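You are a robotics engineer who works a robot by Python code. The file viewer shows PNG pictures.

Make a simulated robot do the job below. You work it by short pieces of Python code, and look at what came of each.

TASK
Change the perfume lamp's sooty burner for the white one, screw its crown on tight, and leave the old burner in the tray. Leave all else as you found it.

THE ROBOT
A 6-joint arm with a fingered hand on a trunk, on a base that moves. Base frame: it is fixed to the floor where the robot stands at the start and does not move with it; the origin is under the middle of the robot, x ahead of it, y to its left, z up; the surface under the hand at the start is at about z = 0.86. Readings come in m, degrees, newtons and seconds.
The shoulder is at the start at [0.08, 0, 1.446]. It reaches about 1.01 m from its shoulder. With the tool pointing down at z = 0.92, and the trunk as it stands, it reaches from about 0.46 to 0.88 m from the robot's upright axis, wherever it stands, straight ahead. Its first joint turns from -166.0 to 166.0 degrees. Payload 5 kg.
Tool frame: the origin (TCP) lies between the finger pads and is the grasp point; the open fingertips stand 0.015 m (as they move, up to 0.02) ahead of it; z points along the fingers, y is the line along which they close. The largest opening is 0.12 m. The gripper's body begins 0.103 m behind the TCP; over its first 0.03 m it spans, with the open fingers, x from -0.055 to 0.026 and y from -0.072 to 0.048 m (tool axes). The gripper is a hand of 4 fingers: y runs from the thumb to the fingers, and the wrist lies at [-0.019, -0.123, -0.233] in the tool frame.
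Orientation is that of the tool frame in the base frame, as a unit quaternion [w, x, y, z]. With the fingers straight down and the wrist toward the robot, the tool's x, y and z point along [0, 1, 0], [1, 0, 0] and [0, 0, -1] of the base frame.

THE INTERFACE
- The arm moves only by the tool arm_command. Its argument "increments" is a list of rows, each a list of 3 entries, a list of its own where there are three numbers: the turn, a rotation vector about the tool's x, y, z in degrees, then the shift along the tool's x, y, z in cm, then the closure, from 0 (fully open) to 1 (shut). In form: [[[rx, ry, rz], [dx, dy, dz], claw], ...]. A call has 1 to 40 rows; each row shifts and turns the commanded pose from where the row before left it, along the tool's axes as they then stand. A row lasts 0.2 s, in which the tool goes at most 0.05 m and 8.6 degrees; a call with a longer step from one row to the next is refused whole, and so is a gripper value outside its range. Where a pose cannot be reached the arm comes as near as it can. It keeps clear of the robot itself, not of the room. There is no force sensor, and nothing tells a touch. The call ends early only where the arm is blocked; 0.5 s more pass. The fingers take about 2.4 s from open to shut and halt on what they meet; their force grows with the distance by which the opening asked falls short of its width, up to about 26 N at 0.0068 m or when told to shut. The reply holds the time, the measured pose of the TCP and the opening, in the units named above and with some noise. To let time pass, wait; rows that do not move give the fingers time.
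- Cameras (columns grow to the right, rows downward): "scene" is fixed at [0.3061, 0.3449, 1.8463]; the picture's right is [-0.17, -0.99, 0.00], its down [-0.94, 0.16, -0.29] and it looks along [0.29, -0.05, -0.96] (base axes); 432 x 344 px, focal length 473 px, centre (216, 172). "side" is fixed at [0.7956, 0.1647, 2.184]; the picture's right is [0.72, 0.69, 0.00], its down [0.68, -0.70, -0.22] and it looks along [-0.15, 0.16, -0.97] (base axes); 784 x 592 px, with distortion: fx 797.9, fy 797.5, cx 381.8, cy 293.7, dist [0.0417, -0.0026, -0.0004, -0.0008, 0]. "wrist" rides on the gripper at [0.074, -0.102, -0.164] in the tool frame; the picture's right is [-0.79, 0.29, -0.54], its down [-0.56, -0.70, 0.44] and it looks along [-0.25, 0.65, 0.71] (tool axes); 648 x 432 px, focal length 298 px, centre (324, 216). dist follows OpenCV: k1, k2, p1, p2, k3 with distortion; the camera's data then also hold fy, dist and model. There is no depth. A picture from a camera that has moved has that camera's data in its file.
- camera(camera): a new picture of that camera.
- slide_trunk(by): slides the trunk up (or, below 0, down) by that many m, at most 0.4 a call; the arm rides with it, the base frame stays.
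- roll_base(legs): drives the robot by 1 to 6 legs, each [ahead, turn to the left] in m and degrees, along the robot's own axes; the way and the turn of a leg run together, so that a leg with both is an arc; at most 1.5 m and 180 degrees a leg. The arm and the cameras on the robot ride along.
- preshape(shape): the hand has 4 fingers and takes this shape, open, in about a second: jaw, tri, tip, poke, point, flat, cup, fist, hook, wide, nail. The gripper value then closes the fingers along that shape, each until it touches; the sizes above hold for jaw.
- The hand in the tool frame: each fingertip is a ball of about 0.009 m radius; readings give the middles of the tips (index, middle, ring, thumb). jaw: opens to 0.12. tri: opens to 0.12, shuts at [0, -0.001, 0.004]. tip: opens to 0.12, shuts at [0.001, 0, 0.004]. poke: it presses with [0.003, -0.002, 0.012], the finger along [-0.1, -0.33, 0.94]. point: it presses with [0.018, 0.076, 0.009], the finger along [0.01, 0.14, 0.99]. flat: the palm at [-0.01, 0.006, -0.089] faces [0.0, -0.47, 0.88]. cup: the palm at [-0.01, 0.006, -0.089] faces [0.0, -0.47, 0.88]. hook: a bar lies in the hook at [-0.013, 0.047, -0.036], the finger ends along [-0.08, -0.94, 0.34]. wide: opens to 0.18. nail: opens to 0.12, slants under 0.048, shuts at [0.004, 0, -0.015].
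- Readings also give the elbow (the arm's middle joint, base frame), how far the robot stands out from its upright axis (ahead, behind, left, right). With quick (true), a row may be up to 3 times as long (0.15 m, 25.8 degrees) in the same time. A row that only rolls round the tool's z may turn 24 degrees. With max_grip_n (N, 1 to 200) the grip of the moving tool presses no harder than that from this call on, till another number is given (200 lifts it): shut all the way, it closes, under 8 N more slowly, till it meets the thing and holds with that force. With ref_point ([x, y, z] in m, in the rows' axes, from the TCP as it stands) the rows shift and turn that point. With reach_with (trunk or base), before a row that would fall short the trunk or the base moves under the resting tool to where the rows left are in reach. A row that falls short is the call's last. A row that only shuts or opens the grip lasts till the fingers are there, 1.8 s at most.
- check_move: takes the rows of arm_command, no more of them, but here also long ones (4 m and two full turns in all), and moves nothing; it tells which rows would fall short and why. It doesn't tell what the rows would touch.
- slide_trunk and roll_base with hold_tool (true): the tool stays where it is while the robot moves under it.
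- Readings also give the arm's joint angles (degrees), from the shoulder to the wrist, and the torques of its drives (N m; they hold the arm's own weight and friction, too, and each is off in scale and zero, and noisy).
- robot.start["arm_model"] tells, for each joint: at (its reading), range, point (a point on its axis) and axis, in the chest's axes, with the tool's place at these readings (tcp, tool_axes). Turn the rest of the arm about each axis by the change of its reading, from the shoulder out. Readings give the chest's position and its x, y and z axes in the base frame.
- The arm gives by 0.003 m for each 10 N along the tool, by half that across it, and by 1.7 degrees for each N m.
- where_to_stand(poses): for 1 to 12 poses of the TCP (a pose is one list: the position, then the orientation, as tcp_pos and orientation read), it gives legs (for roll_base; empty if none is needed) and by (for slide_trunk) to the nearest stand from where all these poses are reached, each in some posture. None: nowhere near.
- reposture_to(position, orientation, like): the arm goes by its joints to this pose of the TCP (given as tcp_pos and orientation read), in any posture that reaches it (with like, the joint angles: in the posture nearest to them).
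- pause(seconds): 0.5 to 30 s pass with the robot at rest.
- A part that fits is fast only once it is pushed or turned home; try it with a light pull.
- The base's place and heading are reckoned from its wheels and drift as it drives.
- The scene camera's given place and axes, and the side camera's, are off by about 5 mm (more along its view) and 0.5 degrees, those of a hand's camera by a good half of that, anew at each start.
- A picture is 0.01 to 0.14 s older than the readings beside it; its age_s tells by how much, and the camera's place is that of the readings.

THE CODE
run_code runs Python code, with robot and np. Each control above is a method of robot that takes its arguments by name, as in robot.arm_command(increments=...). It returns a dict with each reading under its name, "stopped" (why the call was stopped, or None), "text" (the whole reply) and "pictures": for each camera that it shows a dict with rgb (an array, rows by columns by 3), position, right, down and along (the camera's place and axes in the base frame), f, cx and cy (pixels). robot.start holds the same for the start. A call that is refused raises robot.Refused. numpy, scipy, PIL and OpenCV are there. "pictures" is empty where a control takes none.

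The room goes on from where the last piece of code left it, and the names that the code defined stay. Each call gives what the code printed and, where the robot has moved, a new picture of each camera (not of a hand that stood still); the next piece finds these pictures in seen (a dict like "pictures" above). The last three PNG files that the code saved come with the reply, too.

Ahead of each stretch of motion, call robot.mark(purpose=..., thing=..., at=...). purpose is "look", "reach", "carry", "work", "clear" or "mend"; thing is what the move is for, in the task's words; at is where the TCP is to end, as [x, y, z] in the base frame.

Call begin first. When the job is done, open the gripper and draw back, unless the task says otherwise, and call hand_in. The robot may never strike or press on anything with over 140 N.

Request:
begin()

```text
The code runs in /workdir/runs/start0.
clock: 0.0
tcp_pos: [0.5952, 0.017, 1.1031]
orientation: [0.001, 0.707, 0.708, 0.001]
gripper_width: 0.1197
shape: jaw
fingertips: [[0.0083, 0.0681, 0.0045], [-0.0134, 0.0689, 0.0053], [-0.0372, 0.0679, -0.0003], [0.0001, -0.0692, 0.002]]
joint angles: [0.2, 19.4, 0.0, 127.0, 0.1, -109.3, -0.2]
joint torques: [0.64, 17.59, -0.27, 7.36, -0.03, 1.69, 0.0]
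elbow: [0.2537, -0.003, 1.0748]
trunk travel left (down, up): [-0.725, 0.115]
robot x, y, heading: [-0.001, -0.0014, 0.1]
stands out: [0.687, 0.296, 0.338, 0.338]
chest position: [-0.0, 0.0003, 1.4464]
chest axes: [[1.0, 0.0, -0.0001], [0.0, 1.0, 0.0], [0.0001, 0.0, 1.0]]
at 0 s; pictures: scene, wrist, side
```

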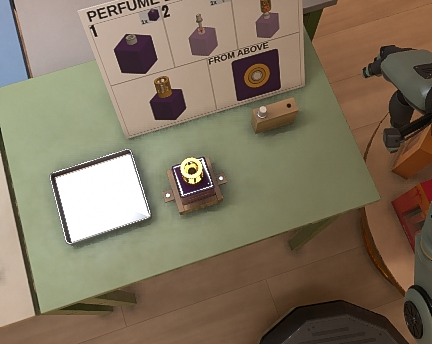

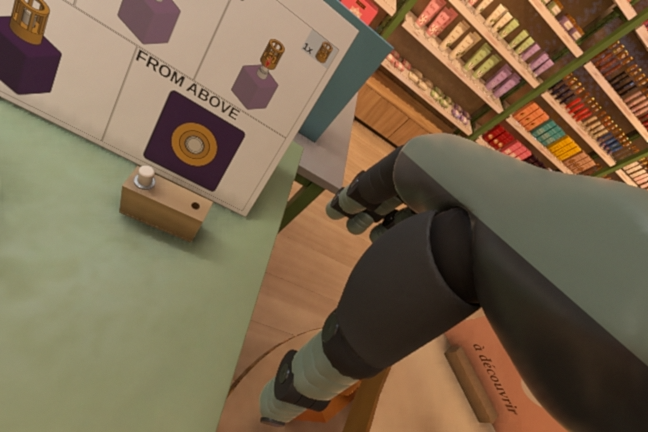

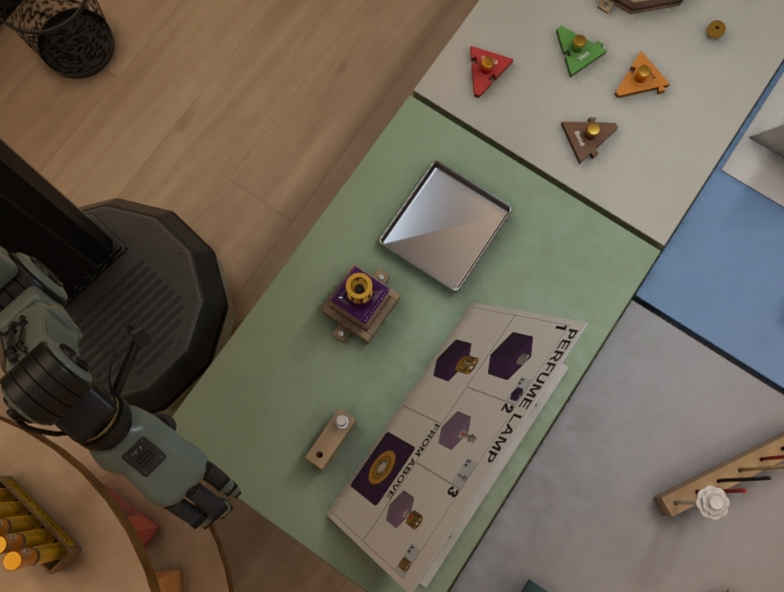

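```python
import numpy as np, cv2
from PIL import Image
S=robot.start
print({k:v for k,v in S.items() if k not in('pictures','text')})
for n,p in S['pictures'].items():
    print(n,{k:v for k,v in p.items() if k!='rgb'},p['rgb'].shape)
def crop(p,x0,y0,x1,y1,s,name):
    im=Image.fromarray(p['rgb'] if isinstance(p,dict) else p).crop((x0,y0,x1,y1))
    im=im.resize((int((x1-x0)*s),int((y1-y0)*s)),Image.BICUBIC); im.save(name)
P=S['pictures']
crop(P['scene'],40,0,330,260,4,'a.png')
crop(P['side'],290,230,600,592,3.5,'b.png')
crop(P['wrist'],0,0,380,260,3,'c.png')
```

```text
{'stopped': None, 'clock': 0.0, 'tcp_pos': [0.5952, 0.017, 1.1031], 'orientation': [0.001, 0.707, 0.708, 0.001], 'gripper_width': 0.1197, 'shape': 'jaw', 'fingertips': [[0.0083, 0.0681, 0.0045], [-0.0134, 0.0689, 0.0053], [-0.0372, 0.0679, -0.0003], [0.0001, -0.0692, 0.002]], 'joint angles': [0.2, 19.4, 0.0, 127.0, 0.1, -109.3, -0.2], 'joint torques': [0.64, 17.59, -0.27, 7.36, -0.03, 1.69, 0.0], 'elbow': [0.2537, -0.003, 1.0748], 'trunk travel left (down, up)': [-0.725, 0.115], 'robot x, y, heading': [-0.001, -0.0014, 0.1], 'stands out': [0.687, 0.296, 0.338, 0.338], 'chest position': [-0.0, 0.0003, 1.4464], 'chest axes': [[1.0, 0.0, -0.0001], [0.0, 1.0, 0.0], [0.0001, 0.0, 1.0]], 'arm_model': {'at': [0.24, 19.38, 0.0, 126.98, 0.14, -109.35, -0.18], 'range': [[-164.0, 164.0], [-66.0, 124.0], [0.0, 0.0], [2.0, 147.0], [-164.0, 164.0], [-115.0, 115.0], [-172.0, 172.0]], 'point': [[0.0799, 0.0, 0.1051], [0.0799, 0.0, 0.0001], [0.1204, -0.0002, -0.1151], [0.2515, -0.0007, -0.3711], [0.344, -0.0011, -0.302], [0.472, -0.0016, -0.1096], [0.5141, -0.0016, -0.1654]], 'axis': [[0.0001, 0.0, -1.0], [-0.0041, -1.0, 0.0], [0.0, 0.0, 0.0], [-0.0041, -1.0, 0.0], [0.5538, -0.0023, 0.8326], [-0.0021, -1.0, -0.0014],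 [0.6021, -0.0002, -0.7984]], 'slides': [False, False, False, False, False, False, False], 'tcp': [0.595, 0.0178, -0.3425], 'tool_axes': [[-0.0005, 1.0, -0.0006], [1.0, 0.0005, 0.0004], [0.0004, -0.0006, -1.0]]}}
scene {'position': array([0.3061, 0.3449, 1.8463]), 'right': array([-0.166 , -0.9861,  0.    ]), 'down': array([-0.9434,  0.1588, -0.2912]), 'along': array([ 0.2871, -0.0483, -0.9567]), 'f': 472.6, 'cx': 216.0, 'cy': 172.0, 'age_s': 0.092} (344, 432, 3)
wrist {'position': array([0.4937, 0.0917, 1.2662]), 'right': array([ 0.2879, -0.7894,  0.5422]), 'down': array([-0.6993, -0.5602, -0.4441]), 'along': array([ 0.6543, -0.2513, -0.7132]), 'f': 298.1, 'cx': 324.0, 'cy': 216.0, 'age_s': 0.098} (432, 648, 3)
side {'position': array([0.7956, 0.1647, 2.184 ]), 'right': array([0.7205, 0.6934, 0.    ]), 'down': array([ 0.6759, -0.7023, -0.2236]), 'along': array([-0.155 ,  0.1611, -0.9747]), 'f': 797.9, 'cx': 381.8, 'cy': 293.7, 'fy': 797.5, 'dist': array([ 0.0417, -0.0026, -0.0004, -0.0008,  0.    ]), 'model': 'radial', 'age_s': 0.098} (592, 784, 3)
at 0 s; pictures: a.png, b.png, c.png
```

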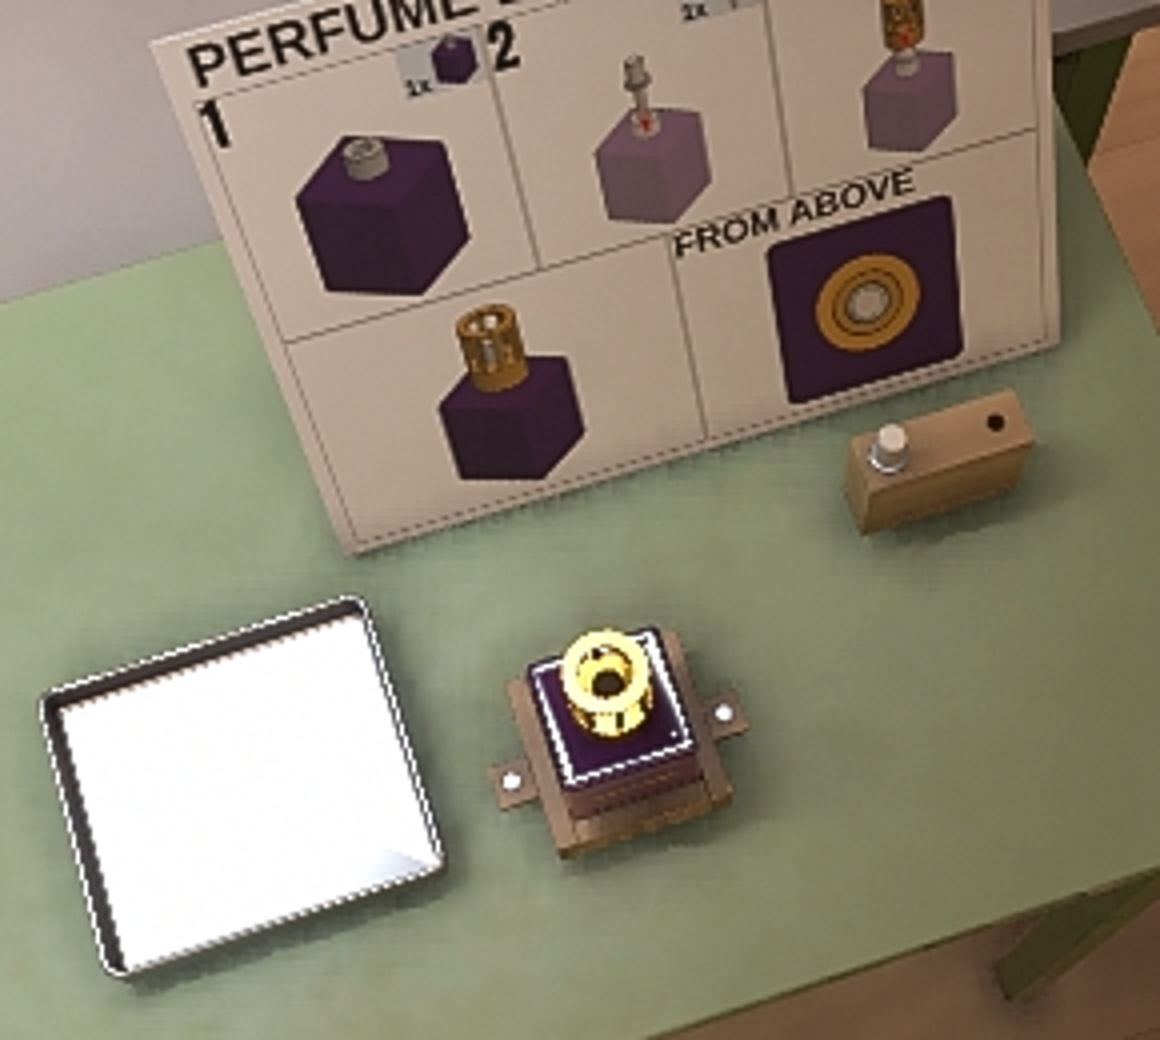

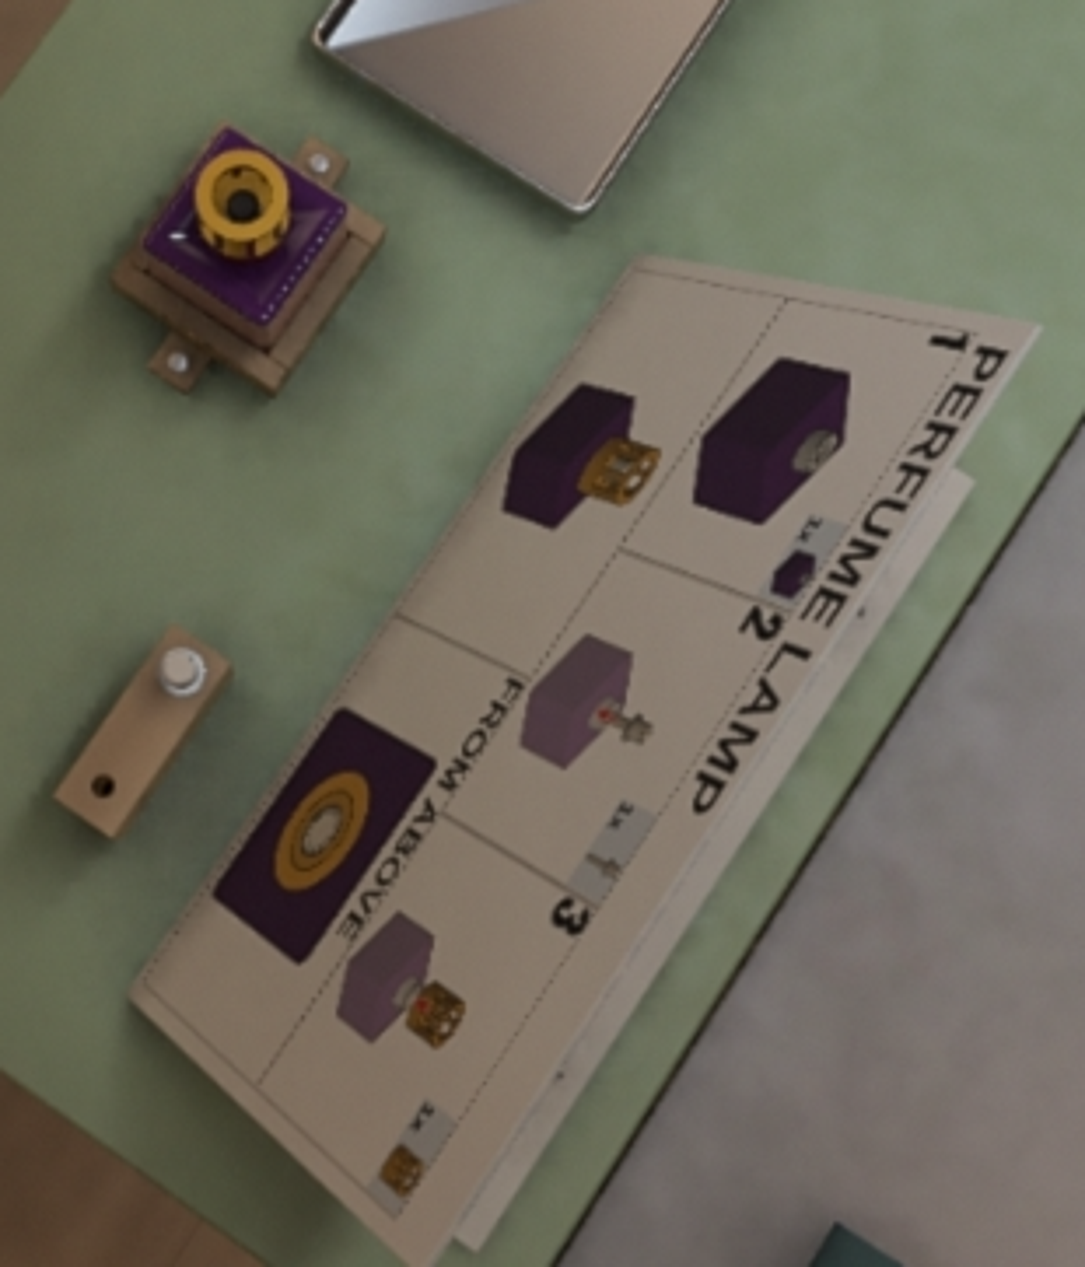

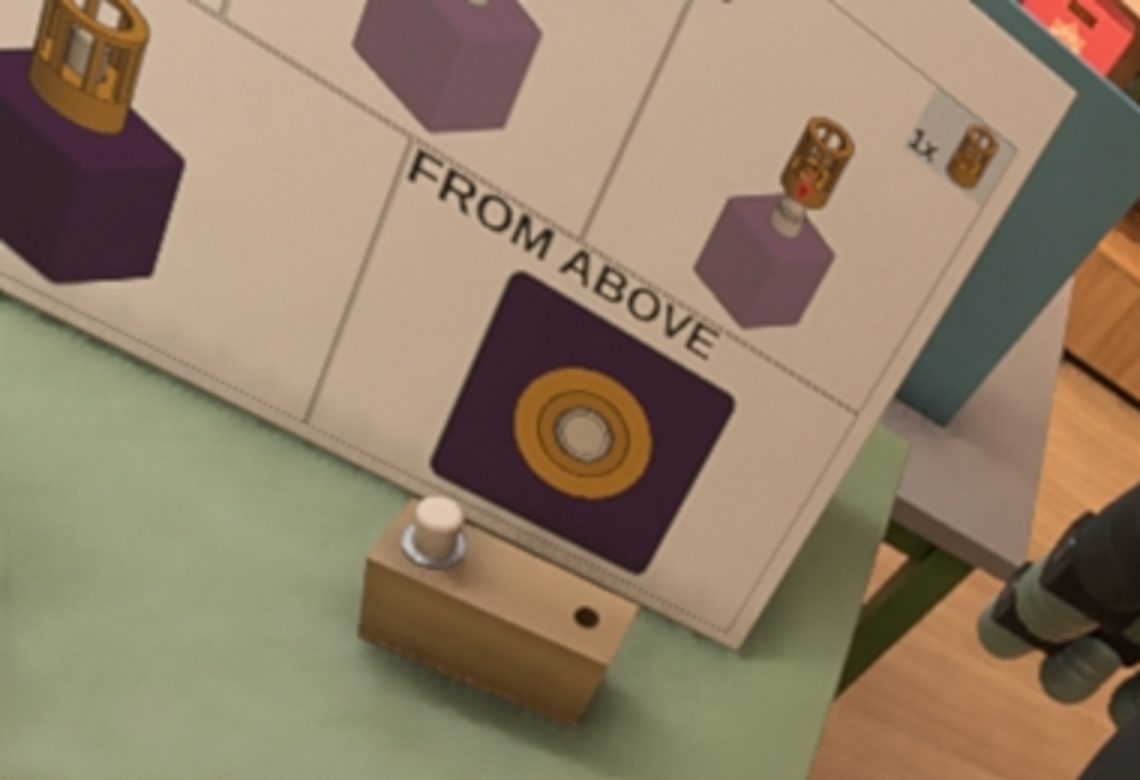

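```python
def grab(cam,n=8):
    ims=[];
    for i in range(n):
        r=robot.camera(camera=cam); p=r['pictures'][cam]; ims.append(p['rgb'].astype(float))
    q=dict(p); q['rgb']=np.clip(np.mean(ims,0)+.5,0,255).astype(np.uint8); q['r']=r
    return q
A0={c:grab(c) for c in('scene','side','wrist')}
print(A0['wrist']['r']['text'])
def zoom(p,x0,y0,x1,y1,s,name=None,pts=(),grid=10,gam=1.0):
    rgb=p['rgb'] if isinstance(p,dict) else p
    if gam!=1: rgb=(255*(rgb/255.)**gam).astype(np.uint8)
    M=np.array([[s,0,(-x0+0.5)*s-0.5],[0,s,(-y0+0.5)*s-0.5]],float)
    im=cv2.warpAffine(rgb,M,(int((x1-x0)*s),int((y1-y0)*s)),flags=cv2.INTER_CUBIC)
    im=np.ascontiguousarray(im)
    if grid:
        for x in range(int(np.ceil(x0/grid))*grid,x1,grid):
            X=int((x-x0+.5)*s-.5); cv2.line(im,(X,0),(X,8),(255,255,255),1); cv2.putText(im,str(x),(X-12,22),0,0.4,(255,255,255),1)
        for y in range(int(np.ceil(y0/grid))*grid,y1,grid):
            Y=int((y-y0+.5)*s-.5); cv2.line(im,(0,Y),(8,Y),(255,255,255),1); cv2.putText(im,str(y),(10,Y+4),0,0.4,(255,255,255),1)
    for q in pts:
        X=(q[0]-x0+.5)*s-.5;Y=(q[1]-y0+.5)*s-.5
        cv2.circle(im,(int(round(X)),int(round(Y))),1,(0,255,255) if len(q)<3 else q[2],-1)
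    if name: Image.fromarray(im).save(name)
    return im
a=zoom(A0['scene'],155,140,235,220,12,'a.png')
b=zoom(A0['side'],315,255,405,350,11,'b.png')
c=np.hstack([zoom(A0['scene'],245,85,305,145,8),zoom(A0['side'],300,405,360,465,8),zoom(A0['wrist'],115,150,175,210,8)]);Image.fromarray(c).save('c.png')
```

```text
taken
at 0 s; pictures: a.png, b.png, c.png
```

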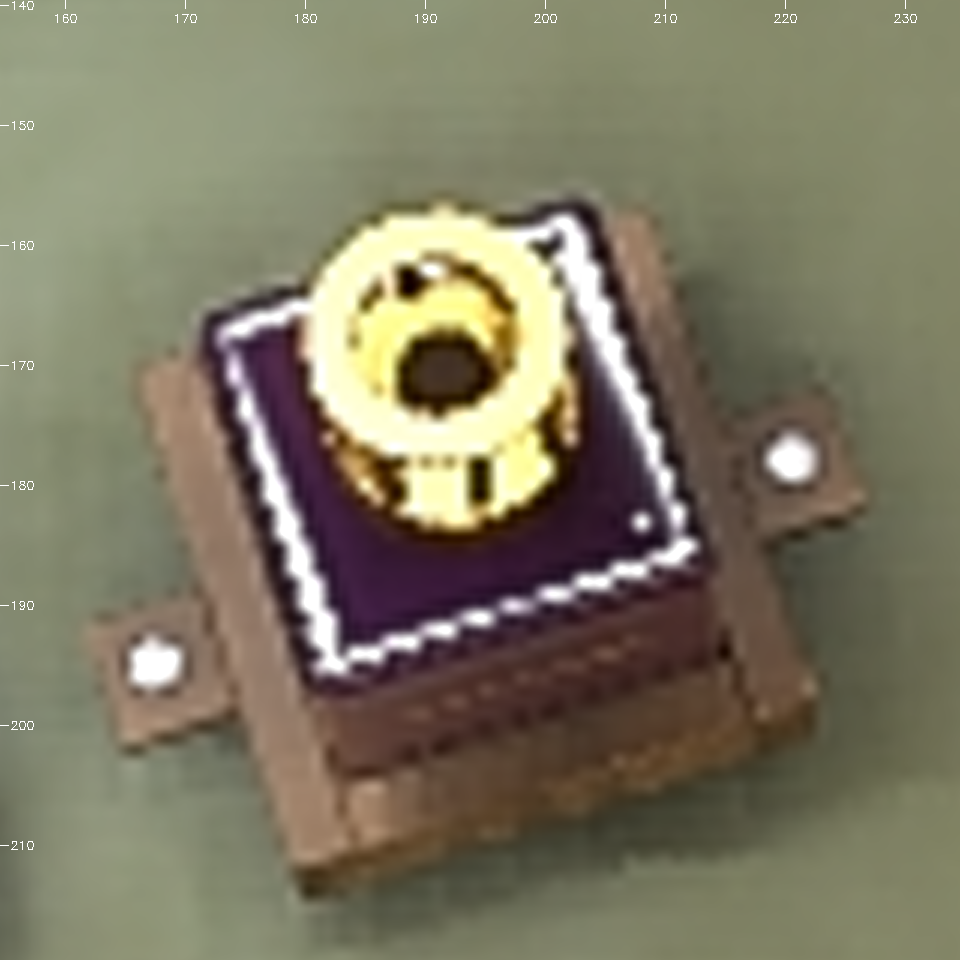

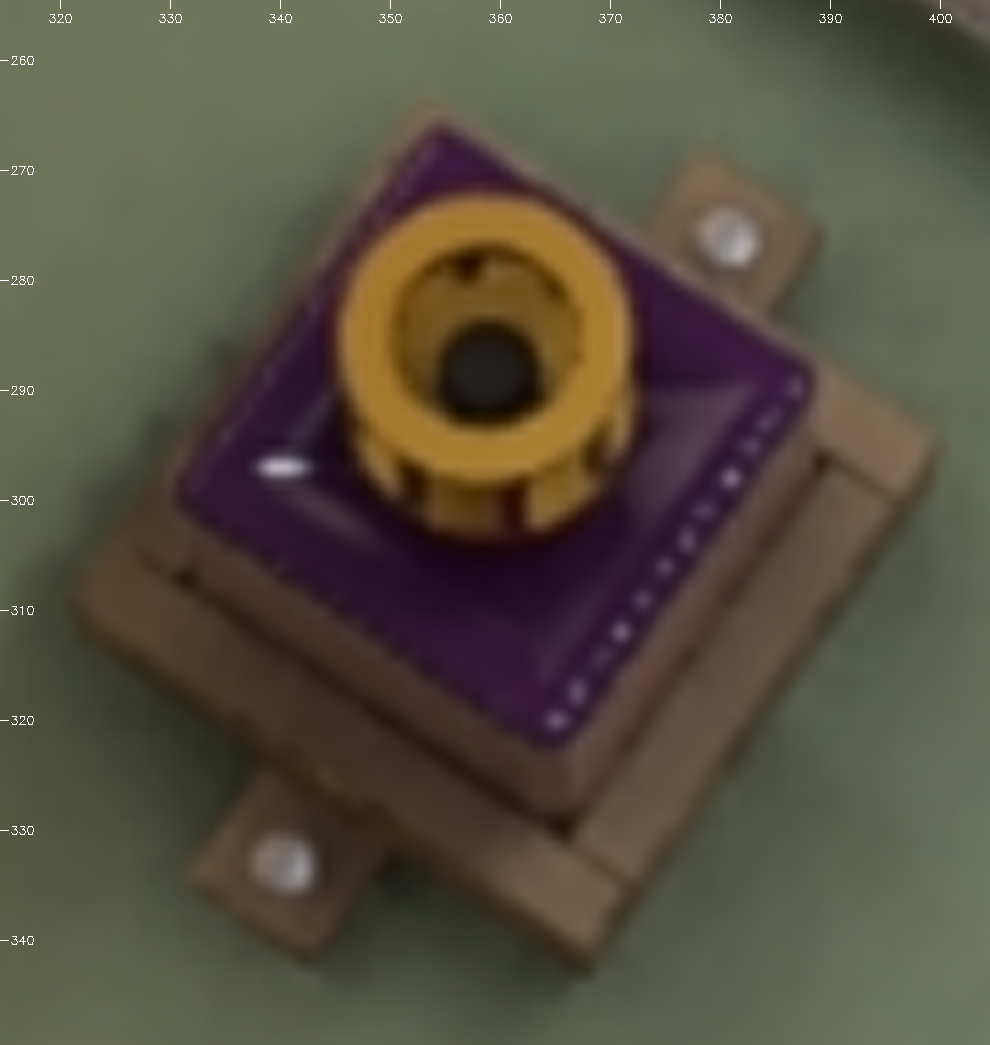

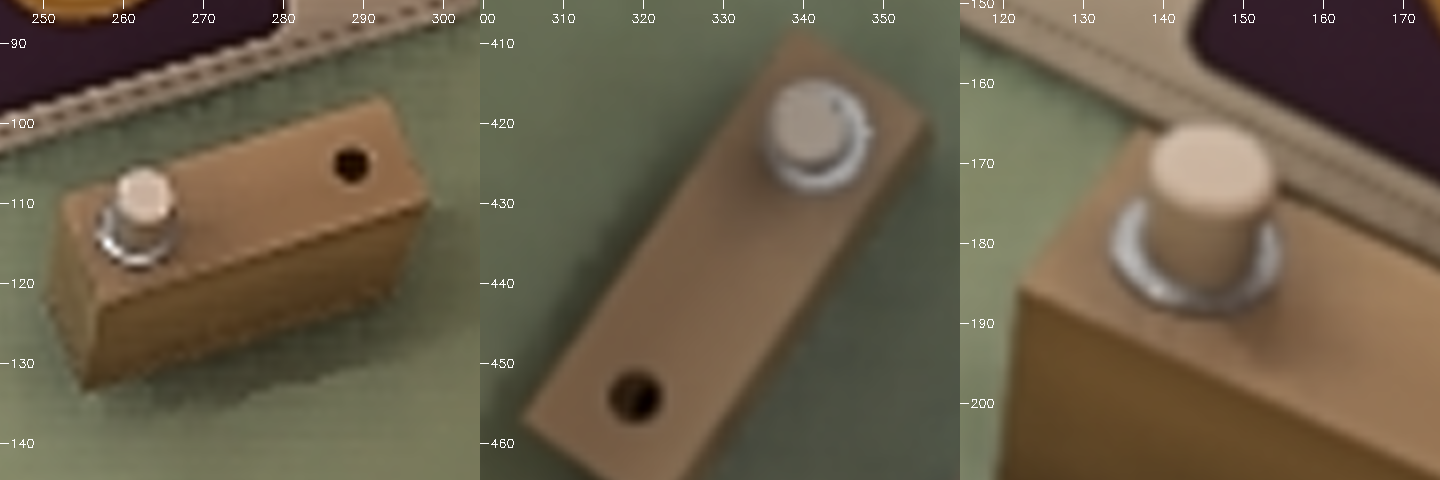

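```python
from scipy.spatial.transform import Rotation as Rot
from scipy.optimize import least_squares
np.set_printoptions(precision=4,suppress=True,linewidth=150)
def camR(p):
    R=np.array([p['right'],p['down'],p['along']],float); u,s,v=np.linalg.svd(R); return u@v
def proj(p,X):
    X=np.atleast_2d(X); c=(X-np.array(p['position']))@camR(p).T
    x=c[:,0]/c[:,2];y=c[:,1]/c[:,2]
    if 'dist' in p:
        k1,k2,p1,p2,k3=p['dist'];r2=x*x+y*y;f=1+k1*r2+k2*r2**2+k3*r2**3
        x,y=x*f+2*p1*x*y+p2*(r2+2*x*x),y*f+p1*(r2+2*y*y)+2*p2*x*y
    o=np.stack([p['f']*x+p['cx']-.5,p.get('fy',p['f'])*y+p['cy']-.5],1)
    return o[0] if len(o)==1 else o
def ray(p,uv):
    x=(uv[0]+.5-p['cx'])/p['f'];y=(uv[1]+.5-p['cy'])/p.get('fy',p['f'])
    if 'dist' in p:
        x,y=cv2.undistortPoints(np.array([[[x,y]]],float),np.eye(3),np.array(p['dist'],float))[0,0]
    d=camR(p).T@np.array([x,y,1.]);return np.array(p['position'],float),d/np.linalg.norm(d)
def onz(p,uv,z):
    o,d=ray(p,uv);return o+d*(z-o[2])/d[2]
def tri(obs):
    A=np.zeros((3,3));b=np.zeros(3)
    for p,uv in obs:
        o,d=ray(p,uv);M=np.eye(3)-np.outer(d,d);A+=M;b+=M@o
    X=np.linalg.solve(A,b);return X,[np.round(proj(p,X)-uv,1) for p,uv in obs]
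sc,sd,wr=A0['scene'],A0['side'],A0['wrist']
pts={'crown top':[(sc,(191,167.3)),(sd,(358.7,285.1))],
'old top':[(sc,(191.5,170.4)),(sd,(359,288.5))],
'boltL':[(sc,(167.5,194.7)),(sd,(380.8,276.2))],
'boltR':[(sc,(220.4,177.8)),(sd,(340.3,333))],
'white top':[(sc,(262.7,109)),(sd,(340.6,419.7)),(wr,(146,170.6))],
'flange':[(sc,(261.8,113.5)),(sd,(341.8,421.8)),(wr,(144,180.8))],
'hole':[(sc,(288.5,105.2)),(sd,(319,454.2)),(wr,(195.2,205.3))],
'cube c1':[(sc,(171,166)),(sd,(389,289))],
'cube c2':[(sc,(203.5,156)),(sd,(365,323))],
'cube c3':[(sc,(214,187)),(sd,(330,299.5))],
'cube c4':[(sc,(181,198)),(sd,(354.5,265.5))],
'card bl':[(sc,(128,138)),(sd,(472,303))],
'card br':[(sc,(304.5,85.5)),(sd,(327,515)),(wr,(246,216))],
'card tl':[(sc,(77,10)),(sd,(588,323))],
'tray1':[(sc,(131,149)),(sd,(457,292))],
'tray2':[(sc,(151,217)),(sd,(378,241))],
'tray3':[(sc,(68,245)),(sd,(436,161))],
'tray4':[(sc,(49,173)),(sd,(513,209))],
}
for k,v in pts.items(): print(k,*tri(v))
for k,uv in {'tbl near right':(379,201),'tbl near left':(40,315)}.items(): print(k,onz(sc,uv,0.86))
print(onz(sd,(174,417),.86),onz(sd,(414,96),.86))
```

```text
crown top [0.5745 0.3456 1.0037] [array([0.3, 0. ]), array([ 0.3, -0.2])]
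old top [0.5748 0.3454 0.9829] [array([0.4, 0.1]), array([ 0.4, -0.2])]
boltL [0.5654 0.404  0.8682] [array([0.5, 0.1]), array([ 0.5, -0.3])]
boltR [0.5842 0.2865 0.866 ] [array([0.4, 0.1]), array([ 0.5, -0.2])]
white top [0.6894 0.1848 0.9517] [array([-1.4,  1.1]), array([-0.3, -2.5]), array([7.5, 0.2])]
flange [0.6905 0.1846 0.9283] [array([-1.6,  0.7]), array([-0.3, -2.9]), array([7.5, 0.7])]
hole [0.7007 0.1248 0.9252] [array([-1.7,  0.9]), array([ 0.1, -2.3]), array([6.4, 0.7])]
cube c1 [0.6027 0.3842 0.944 ] [array([0.6, 0.1]), array([ 0.6, -0.4])]
cube c2 [0.6133 0.3174 0.9431] [array([0.2, 0. ]), array([ 0.2, -0.1])]
cube c3 [0.5464 0.3067 0.9411] [array([0.4, 0.1]), array([ 0.4, -0.2])]
cube c4 [0.5352 0.3743 0.9404] [array([0.5, 0.1]), array([ 0.5, -0.3])]
card bl [0.7081 0.4746 0.8691] [array([-0.6, -0.1]), array([-0.6,  0.4])]
card br [0.7728 0.0629 0.8579] [array([-2.2,  0.7]), array([-0.2, -1.4]), array([4.2, 0.9])]
card tl [0.856  0.501  1.1303] [array([-0.2, -0. ]), array([-0.2,  0.2])]
tray1 [0.6779 0.4694 0.8779] [array([-0.4, -0. ]), array([-0.4,  0.3])]
tray2 [0.5209 0.4435 0.8787] [array([0.6, 0.1]), array([ 0.6, -0.4])]
tray3 [0.4921 0.6191 0.8756] [array([0.5, 0. ]), array([ 0.5, -0.4])]
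tray4 [0.6491 0.6433 0.8865] [array([0.9, 0. ]), array([ 0.8, -0.7])]
tbl near right [ 0.4789 -0.0391  0.86  ]
tbl near left [0.3649 0.6904 0.86  ]
[ 0.4848 -0.0017  0.86  ] [0.3749 0.6868 0.86  ]
at 0 s; pictures: none, as the robot has not moved
```

```python
AM=S['arm_model']
q0=np.array(AM['at']);AX=np.array(AM['axis']);PT=np.array(AM['point']);RNG=np.array(AM['range'])
T0=np.array(AM['tcp']);R0=np.array(AM['tool_axes']).T
u,s,v=np.linalg.svd(R0);R0=u@v
JI=[0,1,3,4,5,6]
def fk(q,chest=(0,0,1.4464)):
    R=np.eye(3);t=np.zeros(3);pts=[]
    for i in JI:
        pts.append(R@PT[i]+t+chest)
        a=AX[i]/np.linalg.norm(AX[i]);Ri=Rot.from_rotvec(a*np.radians(q[i]-q0[i])).as_matrix()
        t=R@(PT[i]-Ri@PT[i])+t;R=R@Ri
    return R@T0+t+chest,R@R0,pts
def ik(p,R,qi,chest=(0,0,1.4464)):
    def f(x):
        q=np.zeros(7);q[JI]=x;pp,RR,_=fk(q,chest)
        return np.r_[(pp-p)*100,Rot.from_matrix(RR@R.T).as_rotvec()*20]
    x0=np.clip(np.array(qi,float)[JI],RNG[JI,0]+1e-3,RNG[JI,1]-1e-3)
    r=least_squares(f,x0,bounds=(RNG[JI,0],RNG[JI,1]));q=np.zeros(7);q[JI]=r.x
    return q,np.linalg.norm(r.fun)
Rdown=np.array([[0,1,0],[1,0,0],[0,0,-1.]]).T
def Ryaw(a): return Rot.from_euler('z',a,degrees=True).as_matrix()@Rdown
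for ch in (1.4464,1.55,1.35):
  print('chest',ch)
  for sgn in(1,-1):
    q=q0.copy()
    for a in range(35,35+sgn*200,sgn*15):
        q,e=ik(np.array([.575,.346,.985]),Ryaw(a),q,(0,0,ch))
        print(a,np.round(q),round(e,2), fk(q,(0,0,ch))[2][2])
        if e>.5:break
```

```text
chest 1.4464
35 [-33.  19.   0. 102.   1. -84.  -2.] 0.0 [0.2238 0.092  1.0749]
50 [-29.  21.   0. 100.  12. -85. -18.] 0.0 [0.2375 0.0875 1.0794]
65 [-26.  23.   0.  95.  22. -89. -33.] 0.0 [0.2567 0.0868 1.0881]
80 [-24.  27.   0.  90.  30. -93. -48.] 0.0 [0.2796 0.0897 1.1011]
95 [-23.  31.   0.  82.  35. -98. -62.] 0.0 [0.3043 0.0962 1.1185]
110 [ -23.   36.    0.   74.   38. -104.  -75.] 0.0 [0.329  0.1063 1.1401]
125 [ -24.   41.    0.   64.   39. -109.  -89.] 0.0 [0.3521 0.12   1.1659]
140 [ -25.   47.    0.   53.   36. -113. -104.] 0.0 [0.3726 0.1371 1.1959]
155 [ -27.   53.    0.   40.   32. -115. -120.] 0.17 [0.3917 0.1581 1.2343]
170 [ -29.   60.    0.   27.   25. -115. -136.] 0.01 [0.4047 0.1802 1.2755]
185 [ -31.   67.    0.   12.   17. -111. -152.] 0.36 [0.4127 0.2032 1.3233]
200 [ -34.   67.    0.   12.    9. -113. -165.] 0.73 [0.4038 0.2179 1.3247]
35 [-33.  19.   0. 102.   1. -84.  -2.] 0.0 [0.2238 0.092  1.0749]
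20 [-36.  19.   0. 102. -10. -86.  14.] 0.0 [0.2165 0.101  1.0745]
5 [-40.  20.   0. 100. -20. -89.  30.] 0.0 [0.2157 0.1145 1.0781]
-10 [-43.  23.   0.  96. -29. -94.  45.] 0.0 [0.2206 0.1321 1.086 ]
-25 [ -45.   26.    0.   91.  -35. -101.   59.] 0.0 [0.2303 0.1523 1.0981]
-40 [ -47.   30.    0.   84.  -39. -107.   72.] 0.0 [0.2441 0.1734 1.1145]
-55 [ -47.   35.    0.   75.  -40. -113.   86.] 0.0 [0.2614 0.1934 1.1353]
-70 [ -46.   39.    0.   66.  -39. -115.  101.] 1.69 [0.2787 0.2091 1.1567]
chest 1.55
35 [-33.  15.   0.  90.   2. -68.  -2.] 0.0 [0.2006 0.0772 1.1671]
50 [-29.  17.   0.  88.  13. -70. -22.] 0.0 [0.2147 0.0748 1.1713]
65 [-26.  20.   0.  83.  23. -74. -40.] 0.0 [0.2356 0.0765 1.1798]
80 [-24.  24.   0.  77.  30. -79. -56.] 0.0 [0.2617 0.0817 1.193 ]
95 [-23.  29.   0.  69.  35. -85. -71.] 0.0 [0.2908 0.0904 1.2116]
110 [-23.  34.   0.  59.  37. -91. -85.] 0.0 [0.3212 0.103  1.2364]
125 [ -24.   41.    0.   47.   36.  -95. -100.] 0.0 [0.352  0.12   1.2694]
140 [ -25.   50.    0.   29.   33.  -96. -116.] 0.0 [0.386  0.1434 1.3199]
155 [ -27.   59.    0.   12.   28.  -93. -132.] 0.85 [0.4083 0.1666 1.3722]
35 [-33.  15.   0.  90.   2. -68.  -2.] 0.0 [0.2006 0.0772 1.1671]
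20 [-36.  15.   0.  90. -10. -70.  17.] 0.0 [0.1943 0.0845 1.1667]
5 [-40.  16.   0.  88. -21. -74.  35.] 0.0 [0.1954 0.0974 1.1701]
-10 [-43.  19.   0.  84. -29. -80.  52.] 0.0 [0.203  0.1156 1.1776]
-25 [-45.  23.   0.  78. -35. -88.  68.] 0.0 [0.2159 0.1377 1.1898]
-40 [-47.  28.   0.  71. -37. -95.  82.] 0.0 [0.2332 0.1618 1.2073]
-55 [ -47.   33.    0.   61.  -37. -101.   97.] 0.0 [0.2547 0.1862 1.2307]
-70 [ -46.   40.    0.   49.  -34. -105.  112.] 0.0 [0.2803 0.2096 1.2617]
-85 [ -45.   48.    0.   34.  -29. -105.  128.] 0.0 [0.3117 0.2326 1.3064]
-100 [ -43.   59.    0.   12.  -21. -100.  145.] 0.6 [0.3472 0.2527 1.3713]
chest 1.35
35 [-33.  26.   0. 109.   1. -99.  -2.] 0.0 [0.2616 0.1162 1.0027]
50 [-29.  28.   0. 107.  13. -99. -15.] 0.0 [0.2751 0.1084 1.0075]
65 [ -26.   30.    0.  103.   23. -101.  -28.] 0.0 [0.2924 0.1044 1.0167]
80 [ -24.   33.    0.   97.   31. -105.  -41.] 0.0 [0.3121 0.1044 1.0301]
95 [ -23.   37.    0.   90.   37. -109.  -54.] 0.0 [0.3326 0.1084 1.0474]
110 [ -23.   41.    0.   81.   41. -114.  -67.] 0.0 [0.3524 0.1164 1.0683]
125 [ -23.   44.    0.   73.   43. -115.  -80.] 1.73 [0.367  0.1239 1.0865]
35 [-33.  26.   0. 109.   1. -99.  -2.] 0.0 [0.2616 0.1162 1.0027]
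20 [ -36.   26.    0.  109.  -10. -100.   12.] 0.0 [0.2527 0.1278 1.0022]
5 [ -40.   27.    0.  107.  -21. -102.   25.] 0.0 [0.249  0.1426 1.0062]
-10 [ -43.   29.    0.  104.  -30. -106.   38.] 0.0 [0.2502 0.1599 1.0144]
-25 [ -45.   32.    0.   98.  -37. -111.   50.] 0.0 [0.256  0.1783 1.027 ]
-40 [ -47.   35.    0.   92.  -43. -115.   63.] 0.81 [0.2616 0.1931 1.0388]
at 0 s; pictures: none, as the robot has not moved
```

```python
for i in range(4):
    r=robot.camera(camera='wrist'); p=r['pictures']['wrist']
    print({k:v for k,v in r.items() if k!='pictures'}, p['position'],p['along'])
def quat2R(q): return Rot.from_quat([q[1],q[2],q[3],q[0]]).as_matrix()
def R2quat(R):
    x,y,z,w=Rot.from_matrix(R).as_quat();return [w,x,y,z]
CMD={'p':np.array([0.595,0.0175,1.1035]),'R':Ryaw(0),'c':0.0}
def rows_from(poses,start=None):
    p,R=(CMD['p'],CMD['R']) if start is None else start
    rows=[]
    for pn,Rn,c in poses:
        rv=Rot.from_matrix(R.T@Rn).as_rotvec(degrees=True);d=R.T@(pn-p)*100
        rows.append([[float(x) for x in rv],[float(x) for x in d],float(c)]);p,R=pn,Rn
    return rows
def yawof(R): return np.degrees(np.arctan2(R[1,1],R[0,1]))
def seg(p0,R0_,c0,p1,R1,c1,n,ease=True):
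    rv=Rot.from_matrix(R1@R0_.T).as_rotvec();out=[]
    for i in range(1,n+1):
        t=i/n;s=(0.5*t+0.5*(3*t*t-2*t**3)) if ease else t
        out.append((p0+(p1-p0)*s,Rot.from_rotvec(rv*s).as_matrix()@R0_,c0+(c1-c0)*t))
    return out
LOG=[]
def run(poses,**kw):
    r=robot.arm_command(increments=rows_from(poses),**kw)
    CMD['p'],CMD['R'],CMD['c']=poses[-1][0].copy(),poses[-1][1].copy(),poses[-1][2]
    rep(r);return r
def rep(r):
    R=quat2R(r['orientation']);LOG.append((dict(CMD),r))
    print('t',r['clock'],'stop',r['stopped'],'tcp',r['tcp_pos'],'err mm',np.round((np.array(r['tcp_pos'])-CMD['p'])*1000,1),'yaw %.1f'%yawof(R),'rot err',np.round(Rot.from_matrix(R@CMD['R'].T).as_rotvec(degrees=True),2),'w',r['gripper_width'])
    print('  tips',r['fingertips']);print('  q',r['joint angles'],'tau',r['joint torques'],'chest',r['chest position'])
def goto(p,R,c,n,**kw): return run(seg(CMD['p'],CMD['R'],CMD['c'],np.array(p,float),R,c,n),**kw)
ps=seg(CMD['p'],CMD['R'],0,np.array([.575,.346,1.06]),Ryaw(-50),0,10)
print(robot.check_move(increments=rows_from(ps))['text'])
```

```text
{'stopped': None, 'text': 'taken', 'taken': ''} [0.4937 0.0917 1.2662] [ 0.6543 -0.2513 -0.7132]
{'stopped': None, 'text': 'taken', 'taken': ''} [0.4937 0.0917 1.2662] [ 0.6543 -0.2513 -0.7132]
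{'stopped': None, 'text': 'taken', 'taken': ''} [0.4937 0.0917 1.2662] [ 0.6543 -0.2513 -0.7132]
{'stopped': None, 'text': 'taken', 'taken': ''} [0.4937 0.0917 1.2662] [ 0.6543 -0.2513 -0.7132]
would fall short: row 8, 9, 10 (row 8: joint 5 at its end (1 is at the shoulder); short by 0.024 m and 4.0 degrees; the last pose is in reach with the trunk moved by 0.05 m; with reach_with the robot looks for a place from which the rows are in reach)
fingertips at the last pose, as now bent (base frame): [[0.625, 0.299, 1.056], [0.609, 0.285, 1.055], [0.592, 0.27, 1.06], [0.53, 0.399, 1.058]]
at 0 s; pictures: scene, wrist, side
```

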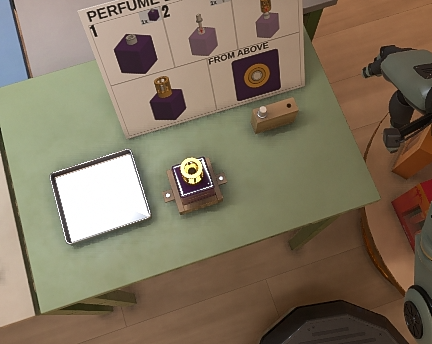

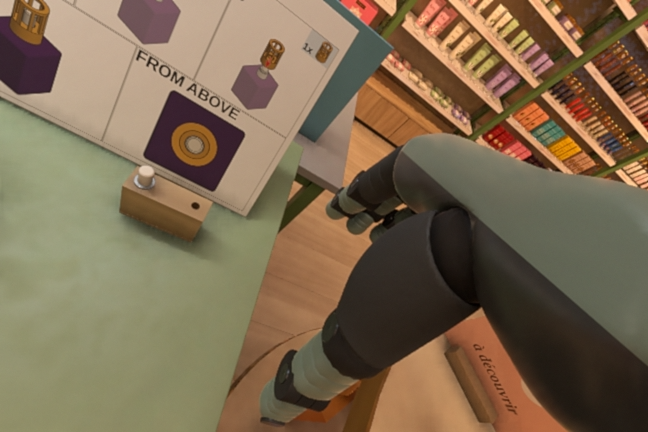

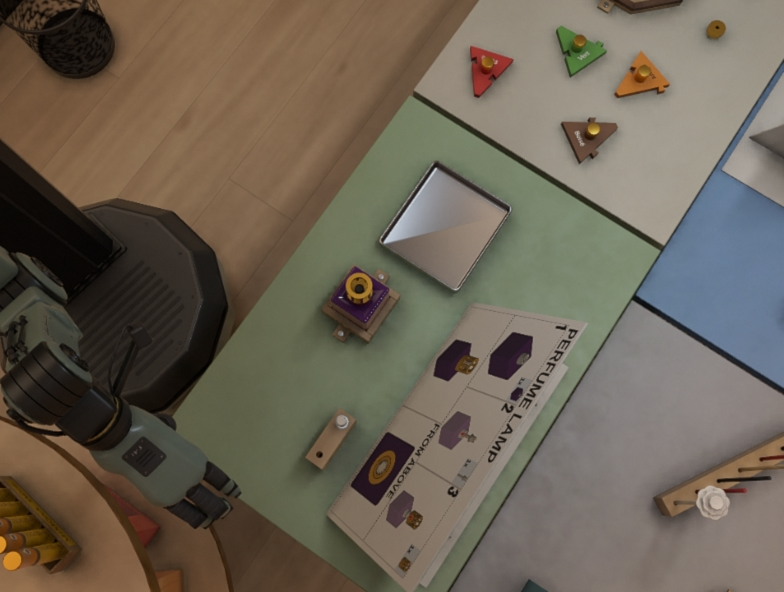

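```python
def yawrange(p,ch,marg=3):
    out=[]
    h=np.degrees(np.arctan2(p[1],p[0]-.08))
    for sgn in(1,-1):
        q=q0.copy();last=None
        for a in np.arange(h,h+sgn*200,sgn*5):
            q,e=ik(np.array(p),Ryaw(a),q,(0,0,ch))
            if e>.05 or (np.abs(q[5])>115-marg) or q[3]<20:break
            last=a
        out.append(None if last is None else round(last))
    return out[::-1]
for ch in(1.48,1.50,1.52,1.54):
    print(ch,[yawrange(p,ch) for p in([.575,.346,.985],[.575,.346,1.06],[.69,.18,.94],[.69,.18,1.05],[.585,.54,.9],[.55,.2,.9])])
```

```text
1.48 [[-60, 160], [-40, 120], [-99, 111], [-69, 136], [-8, 82], [-77, 133]]
1.5 [[-65, 155], [-45, 125], [-94, 106], [-74, 131], [-3, 77], [-82, 148]]
1.52 [[-100, 150], [-50, 135], [-89, 101], [-84, 126], [7, 72], [-92, 193]]
1.54 [[-90, 145], [-55, 145], [-84, 96], [-109, 121], [17, 62], [-142, 173]]
at 0 s; pictures: none, as the robot has not moved
```

```python
robot.mark(purpose='reach',thing="the lamp's crown",at=[.575,.346,.985])
r=robot.preshape(shape='tri');rep(r)
r=robot.slide_trunk(by=0.06);CMD['p']=CMD['p']+[0,0,.06];rep(r)
r=goto([.578,.26,1.095],Ryaw(-25),0.0,7)
print(r['text'])
A1={c:grab(c,4) for c in('scene','side','wrist')};A1['r']=r
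```

```text
t 0.9 stop None tcp [0.5951, 0.0169, 1.1032] err mm [ 0.1 -0.6 -0.3] yaw 0.1 rot err [ 0.   -0.16  0.08] w 0.1184
  tips [[0.0112, 0.0683, 0.0037], [-0.0113, 0.069, 0.0041], [-0.033, -0.0077, -0.0637], [-0.0001, -0.0705, 0.002]]
  q [0.2, 19.4, 0.0, 127.0, 0.1, -109.3, -0.2] tau [1.48, 17.59, -0.15, 7.57, -0.02, 1.67, -0.02] chest [-0.0001, 0.0003, 1.4464]
t 2.2 stop None tcp [0.5948, 0.0169, 1.1623] err mm [-0.2 -0.6 -1.2] yaw 0.1 rot err [ 0.   -0.16  0.08] w 0.1184
  tips [[0.0112, 0.0683, 0.0037], [-0.0113, 0.069, 0.0041], [-0.0324, -0.009, -0.0656], [-0.0001, -0.0705, 0.002]]
  q [0.2, 19.2, 0.0, 126.9, 0.1, -109.1, -0.2] tau [1.25, 17.83, -0.35, 7.27, -0.07, 1.48, 0.03] chest [0.0001, -0.0011, 1.5059]
t 4.2 stop None tcp [0.5775, 0.2625, 1.0939] err mm [-0.5  2.5 -1.1] yaw -25.0 rot err [-0.35 -0.09 -0.  ] w 0.1184
  tips [[0.0112, 0.0683, 0.0037], [-0.0113, 0.069, 0.0041], [-0.0324, -0.009, -0.0656], [-0.0001, -0.0705, 0.002]]
  q [-38.3, 22.4, 0.0, 106.2, -34.4, -106.7, 46.6] tau [1.65, 19.49, 0.09, 8.6, -0.98, 1.33, 0.01] chest [0.0009, -0.0022, 1.5062]
clock: 4.2
tcp_pos: [0.5775, 0.2625, 1.0939]
orientation: [0.003, 0.843, 0.537, -0.001]
gripper_width: 0.1184
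shape: tri
fingertips: [[0.0112, 0.0683, 0.0037], [-0.0113, 0.069, 0.0041], [-0.0324, -0.009, -0.0656], [-0.0001, -0.0705, 0.002]]
joint angles: [-38.3, 22.4, 0.0, 106.2, -34.4, -106.7, 46.6]
joint torques: [1.65, 19.49, 0.09, 8.6, -0.98, 1.33, 0.01]
elbow: [0.2305, 0.1201, 1.1481]
joints allow a turn about the tool's z of: [20.0, -130.0]
trunk travel left (down, up): [-0.785, 0.055]
robot x, y, heading: [-0.001, -0.0014, 0.1]
stands out: [0.66, 0.296, 0.398, 0.338]
chest position: [0.0009, -0.0022, 1.5062]
chest axes: [[1.0, 0.0, 0.0001], [0.0, 1.0, 0.0005], [-0.0001, -0.0005, 1.0]]
at 4 s; pictures: scene, wrist, side
```

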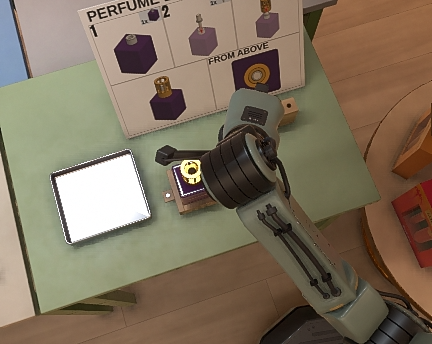

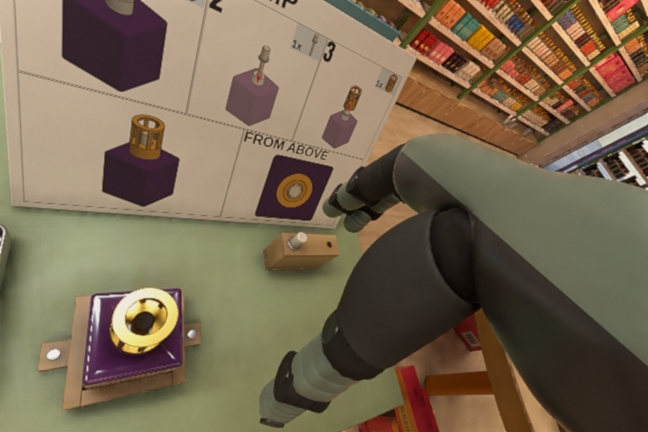

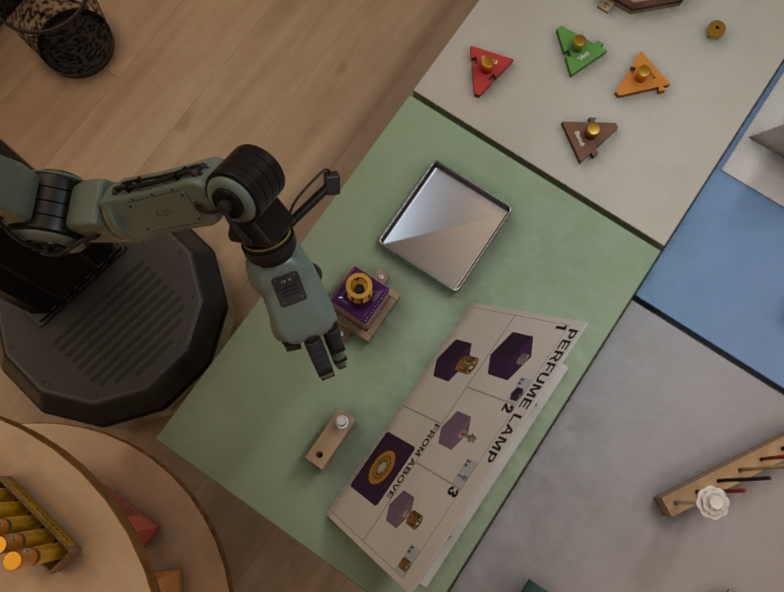

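```python
w1=A1['wrist'];print(w1['position'])
zoom(w1,30,270,210,415,6,'a.png');zoom(w1,255,220,345,280,10,'b.png');zoom(w1,210,20,400,160,6,'c.png')
for k,v in pts.items():
    X=tri(v[:2])[0];print(k,X,proj(w1,X))
```

```text
[0.5162 0.3721 1.256 ]
crown top [0.5745 0.3456 1.0037] [162.9474 305.8491]
old top [0.5748 0.3454 0.9829] [159.053  311.5229]
boltL [0.5654 0.404  0.8682] [ 70.3998 344.5387]
boltR [0.5842 0.2865 0.866 ] [201.1127 327.0023]
white top [0.692  0.1818 0.9505] [308.672  232.9312]
flange [0.6934 0.181  0.9244] [299.6587 239.6115]
hole [0.7027 0.1214 0.9247] [333.9261 240.7082]
cube c1 [0.6027 0.3842 0.944 ] [108.6097 285.8162]
cube c2 [0.6133 0.3174 0.9431] [191.8716 281.8586]
cube c3 [0.5464 0.3067 0.9411] [193.3641 355.4987]
cube c4 [0.5352 0.3743 0.9404] [ 99.7295 373.494 ]
card bl [0.7081 0.4746 0.8691] [ 32.0784 199.7913]
card br [0.7737 0.0598 0.8595] [337.5754 225.338 ]
card tl [0.856  0.501  1.1303] [   7.8996 -203.7653]
tray1 [0.6779 0.4694 0.8779] [ 25.3996 222.2698]
tray2 [0.5209 0.4435 0.8787] [-13.1491 404.0577]
tray3 [0.4921 0.6191 0.8756] [-590.7411  521.2347]
tray4 [0.6491 0.6433 0.8865] [-360.2721  201.4785]
at 4 s; pictures: a.png, b.png, c.png
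```

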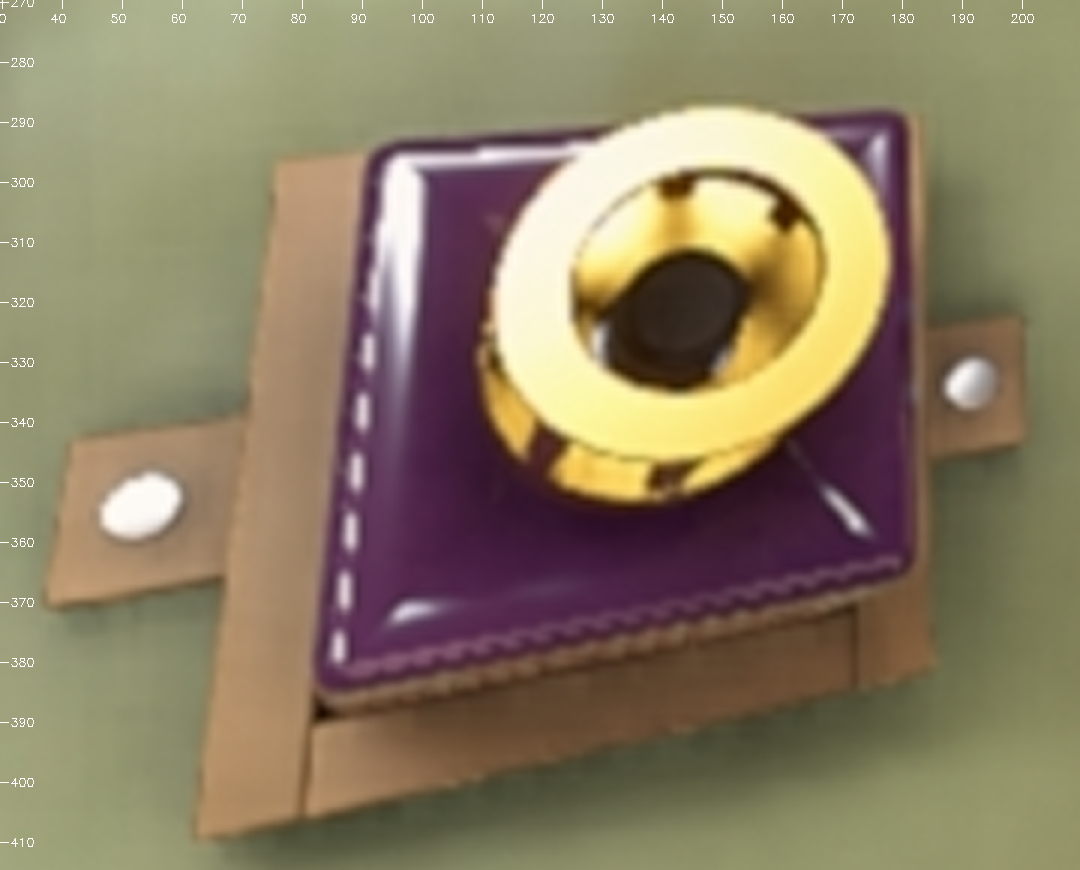

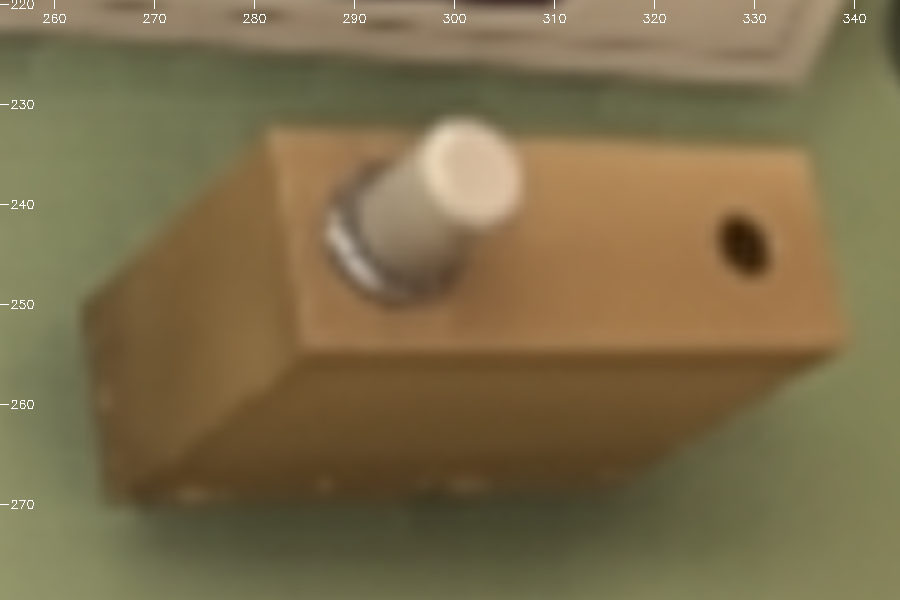

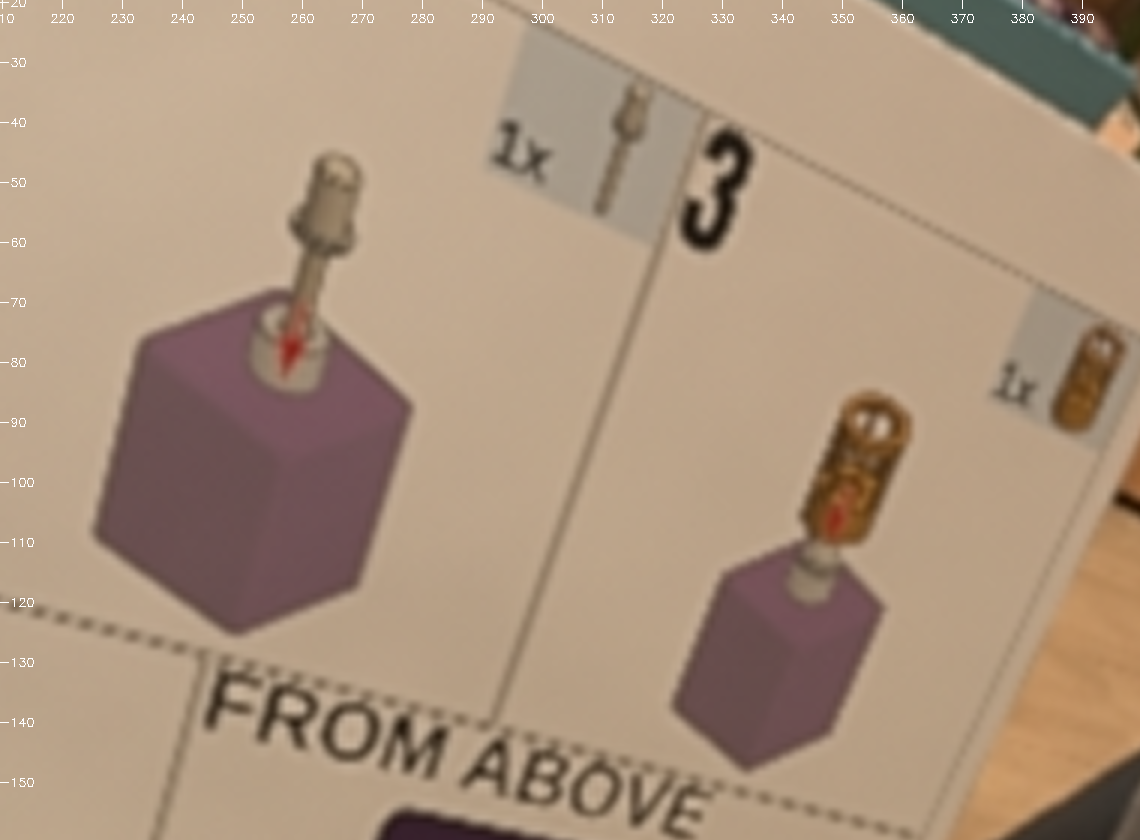

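```python
zoom(sc,70,0,320,145,6,'a.png');zoom(sd,320,295,600,592,4,'b.png')
Image.fromarray(np.vstack([zoom(wr,0,0,370,245,3.5),zoom(w1,0,0,370,245,3.5)])).save('c.png')
```

```text
at 4 s; pictures: a.png, b.png, c.png
```

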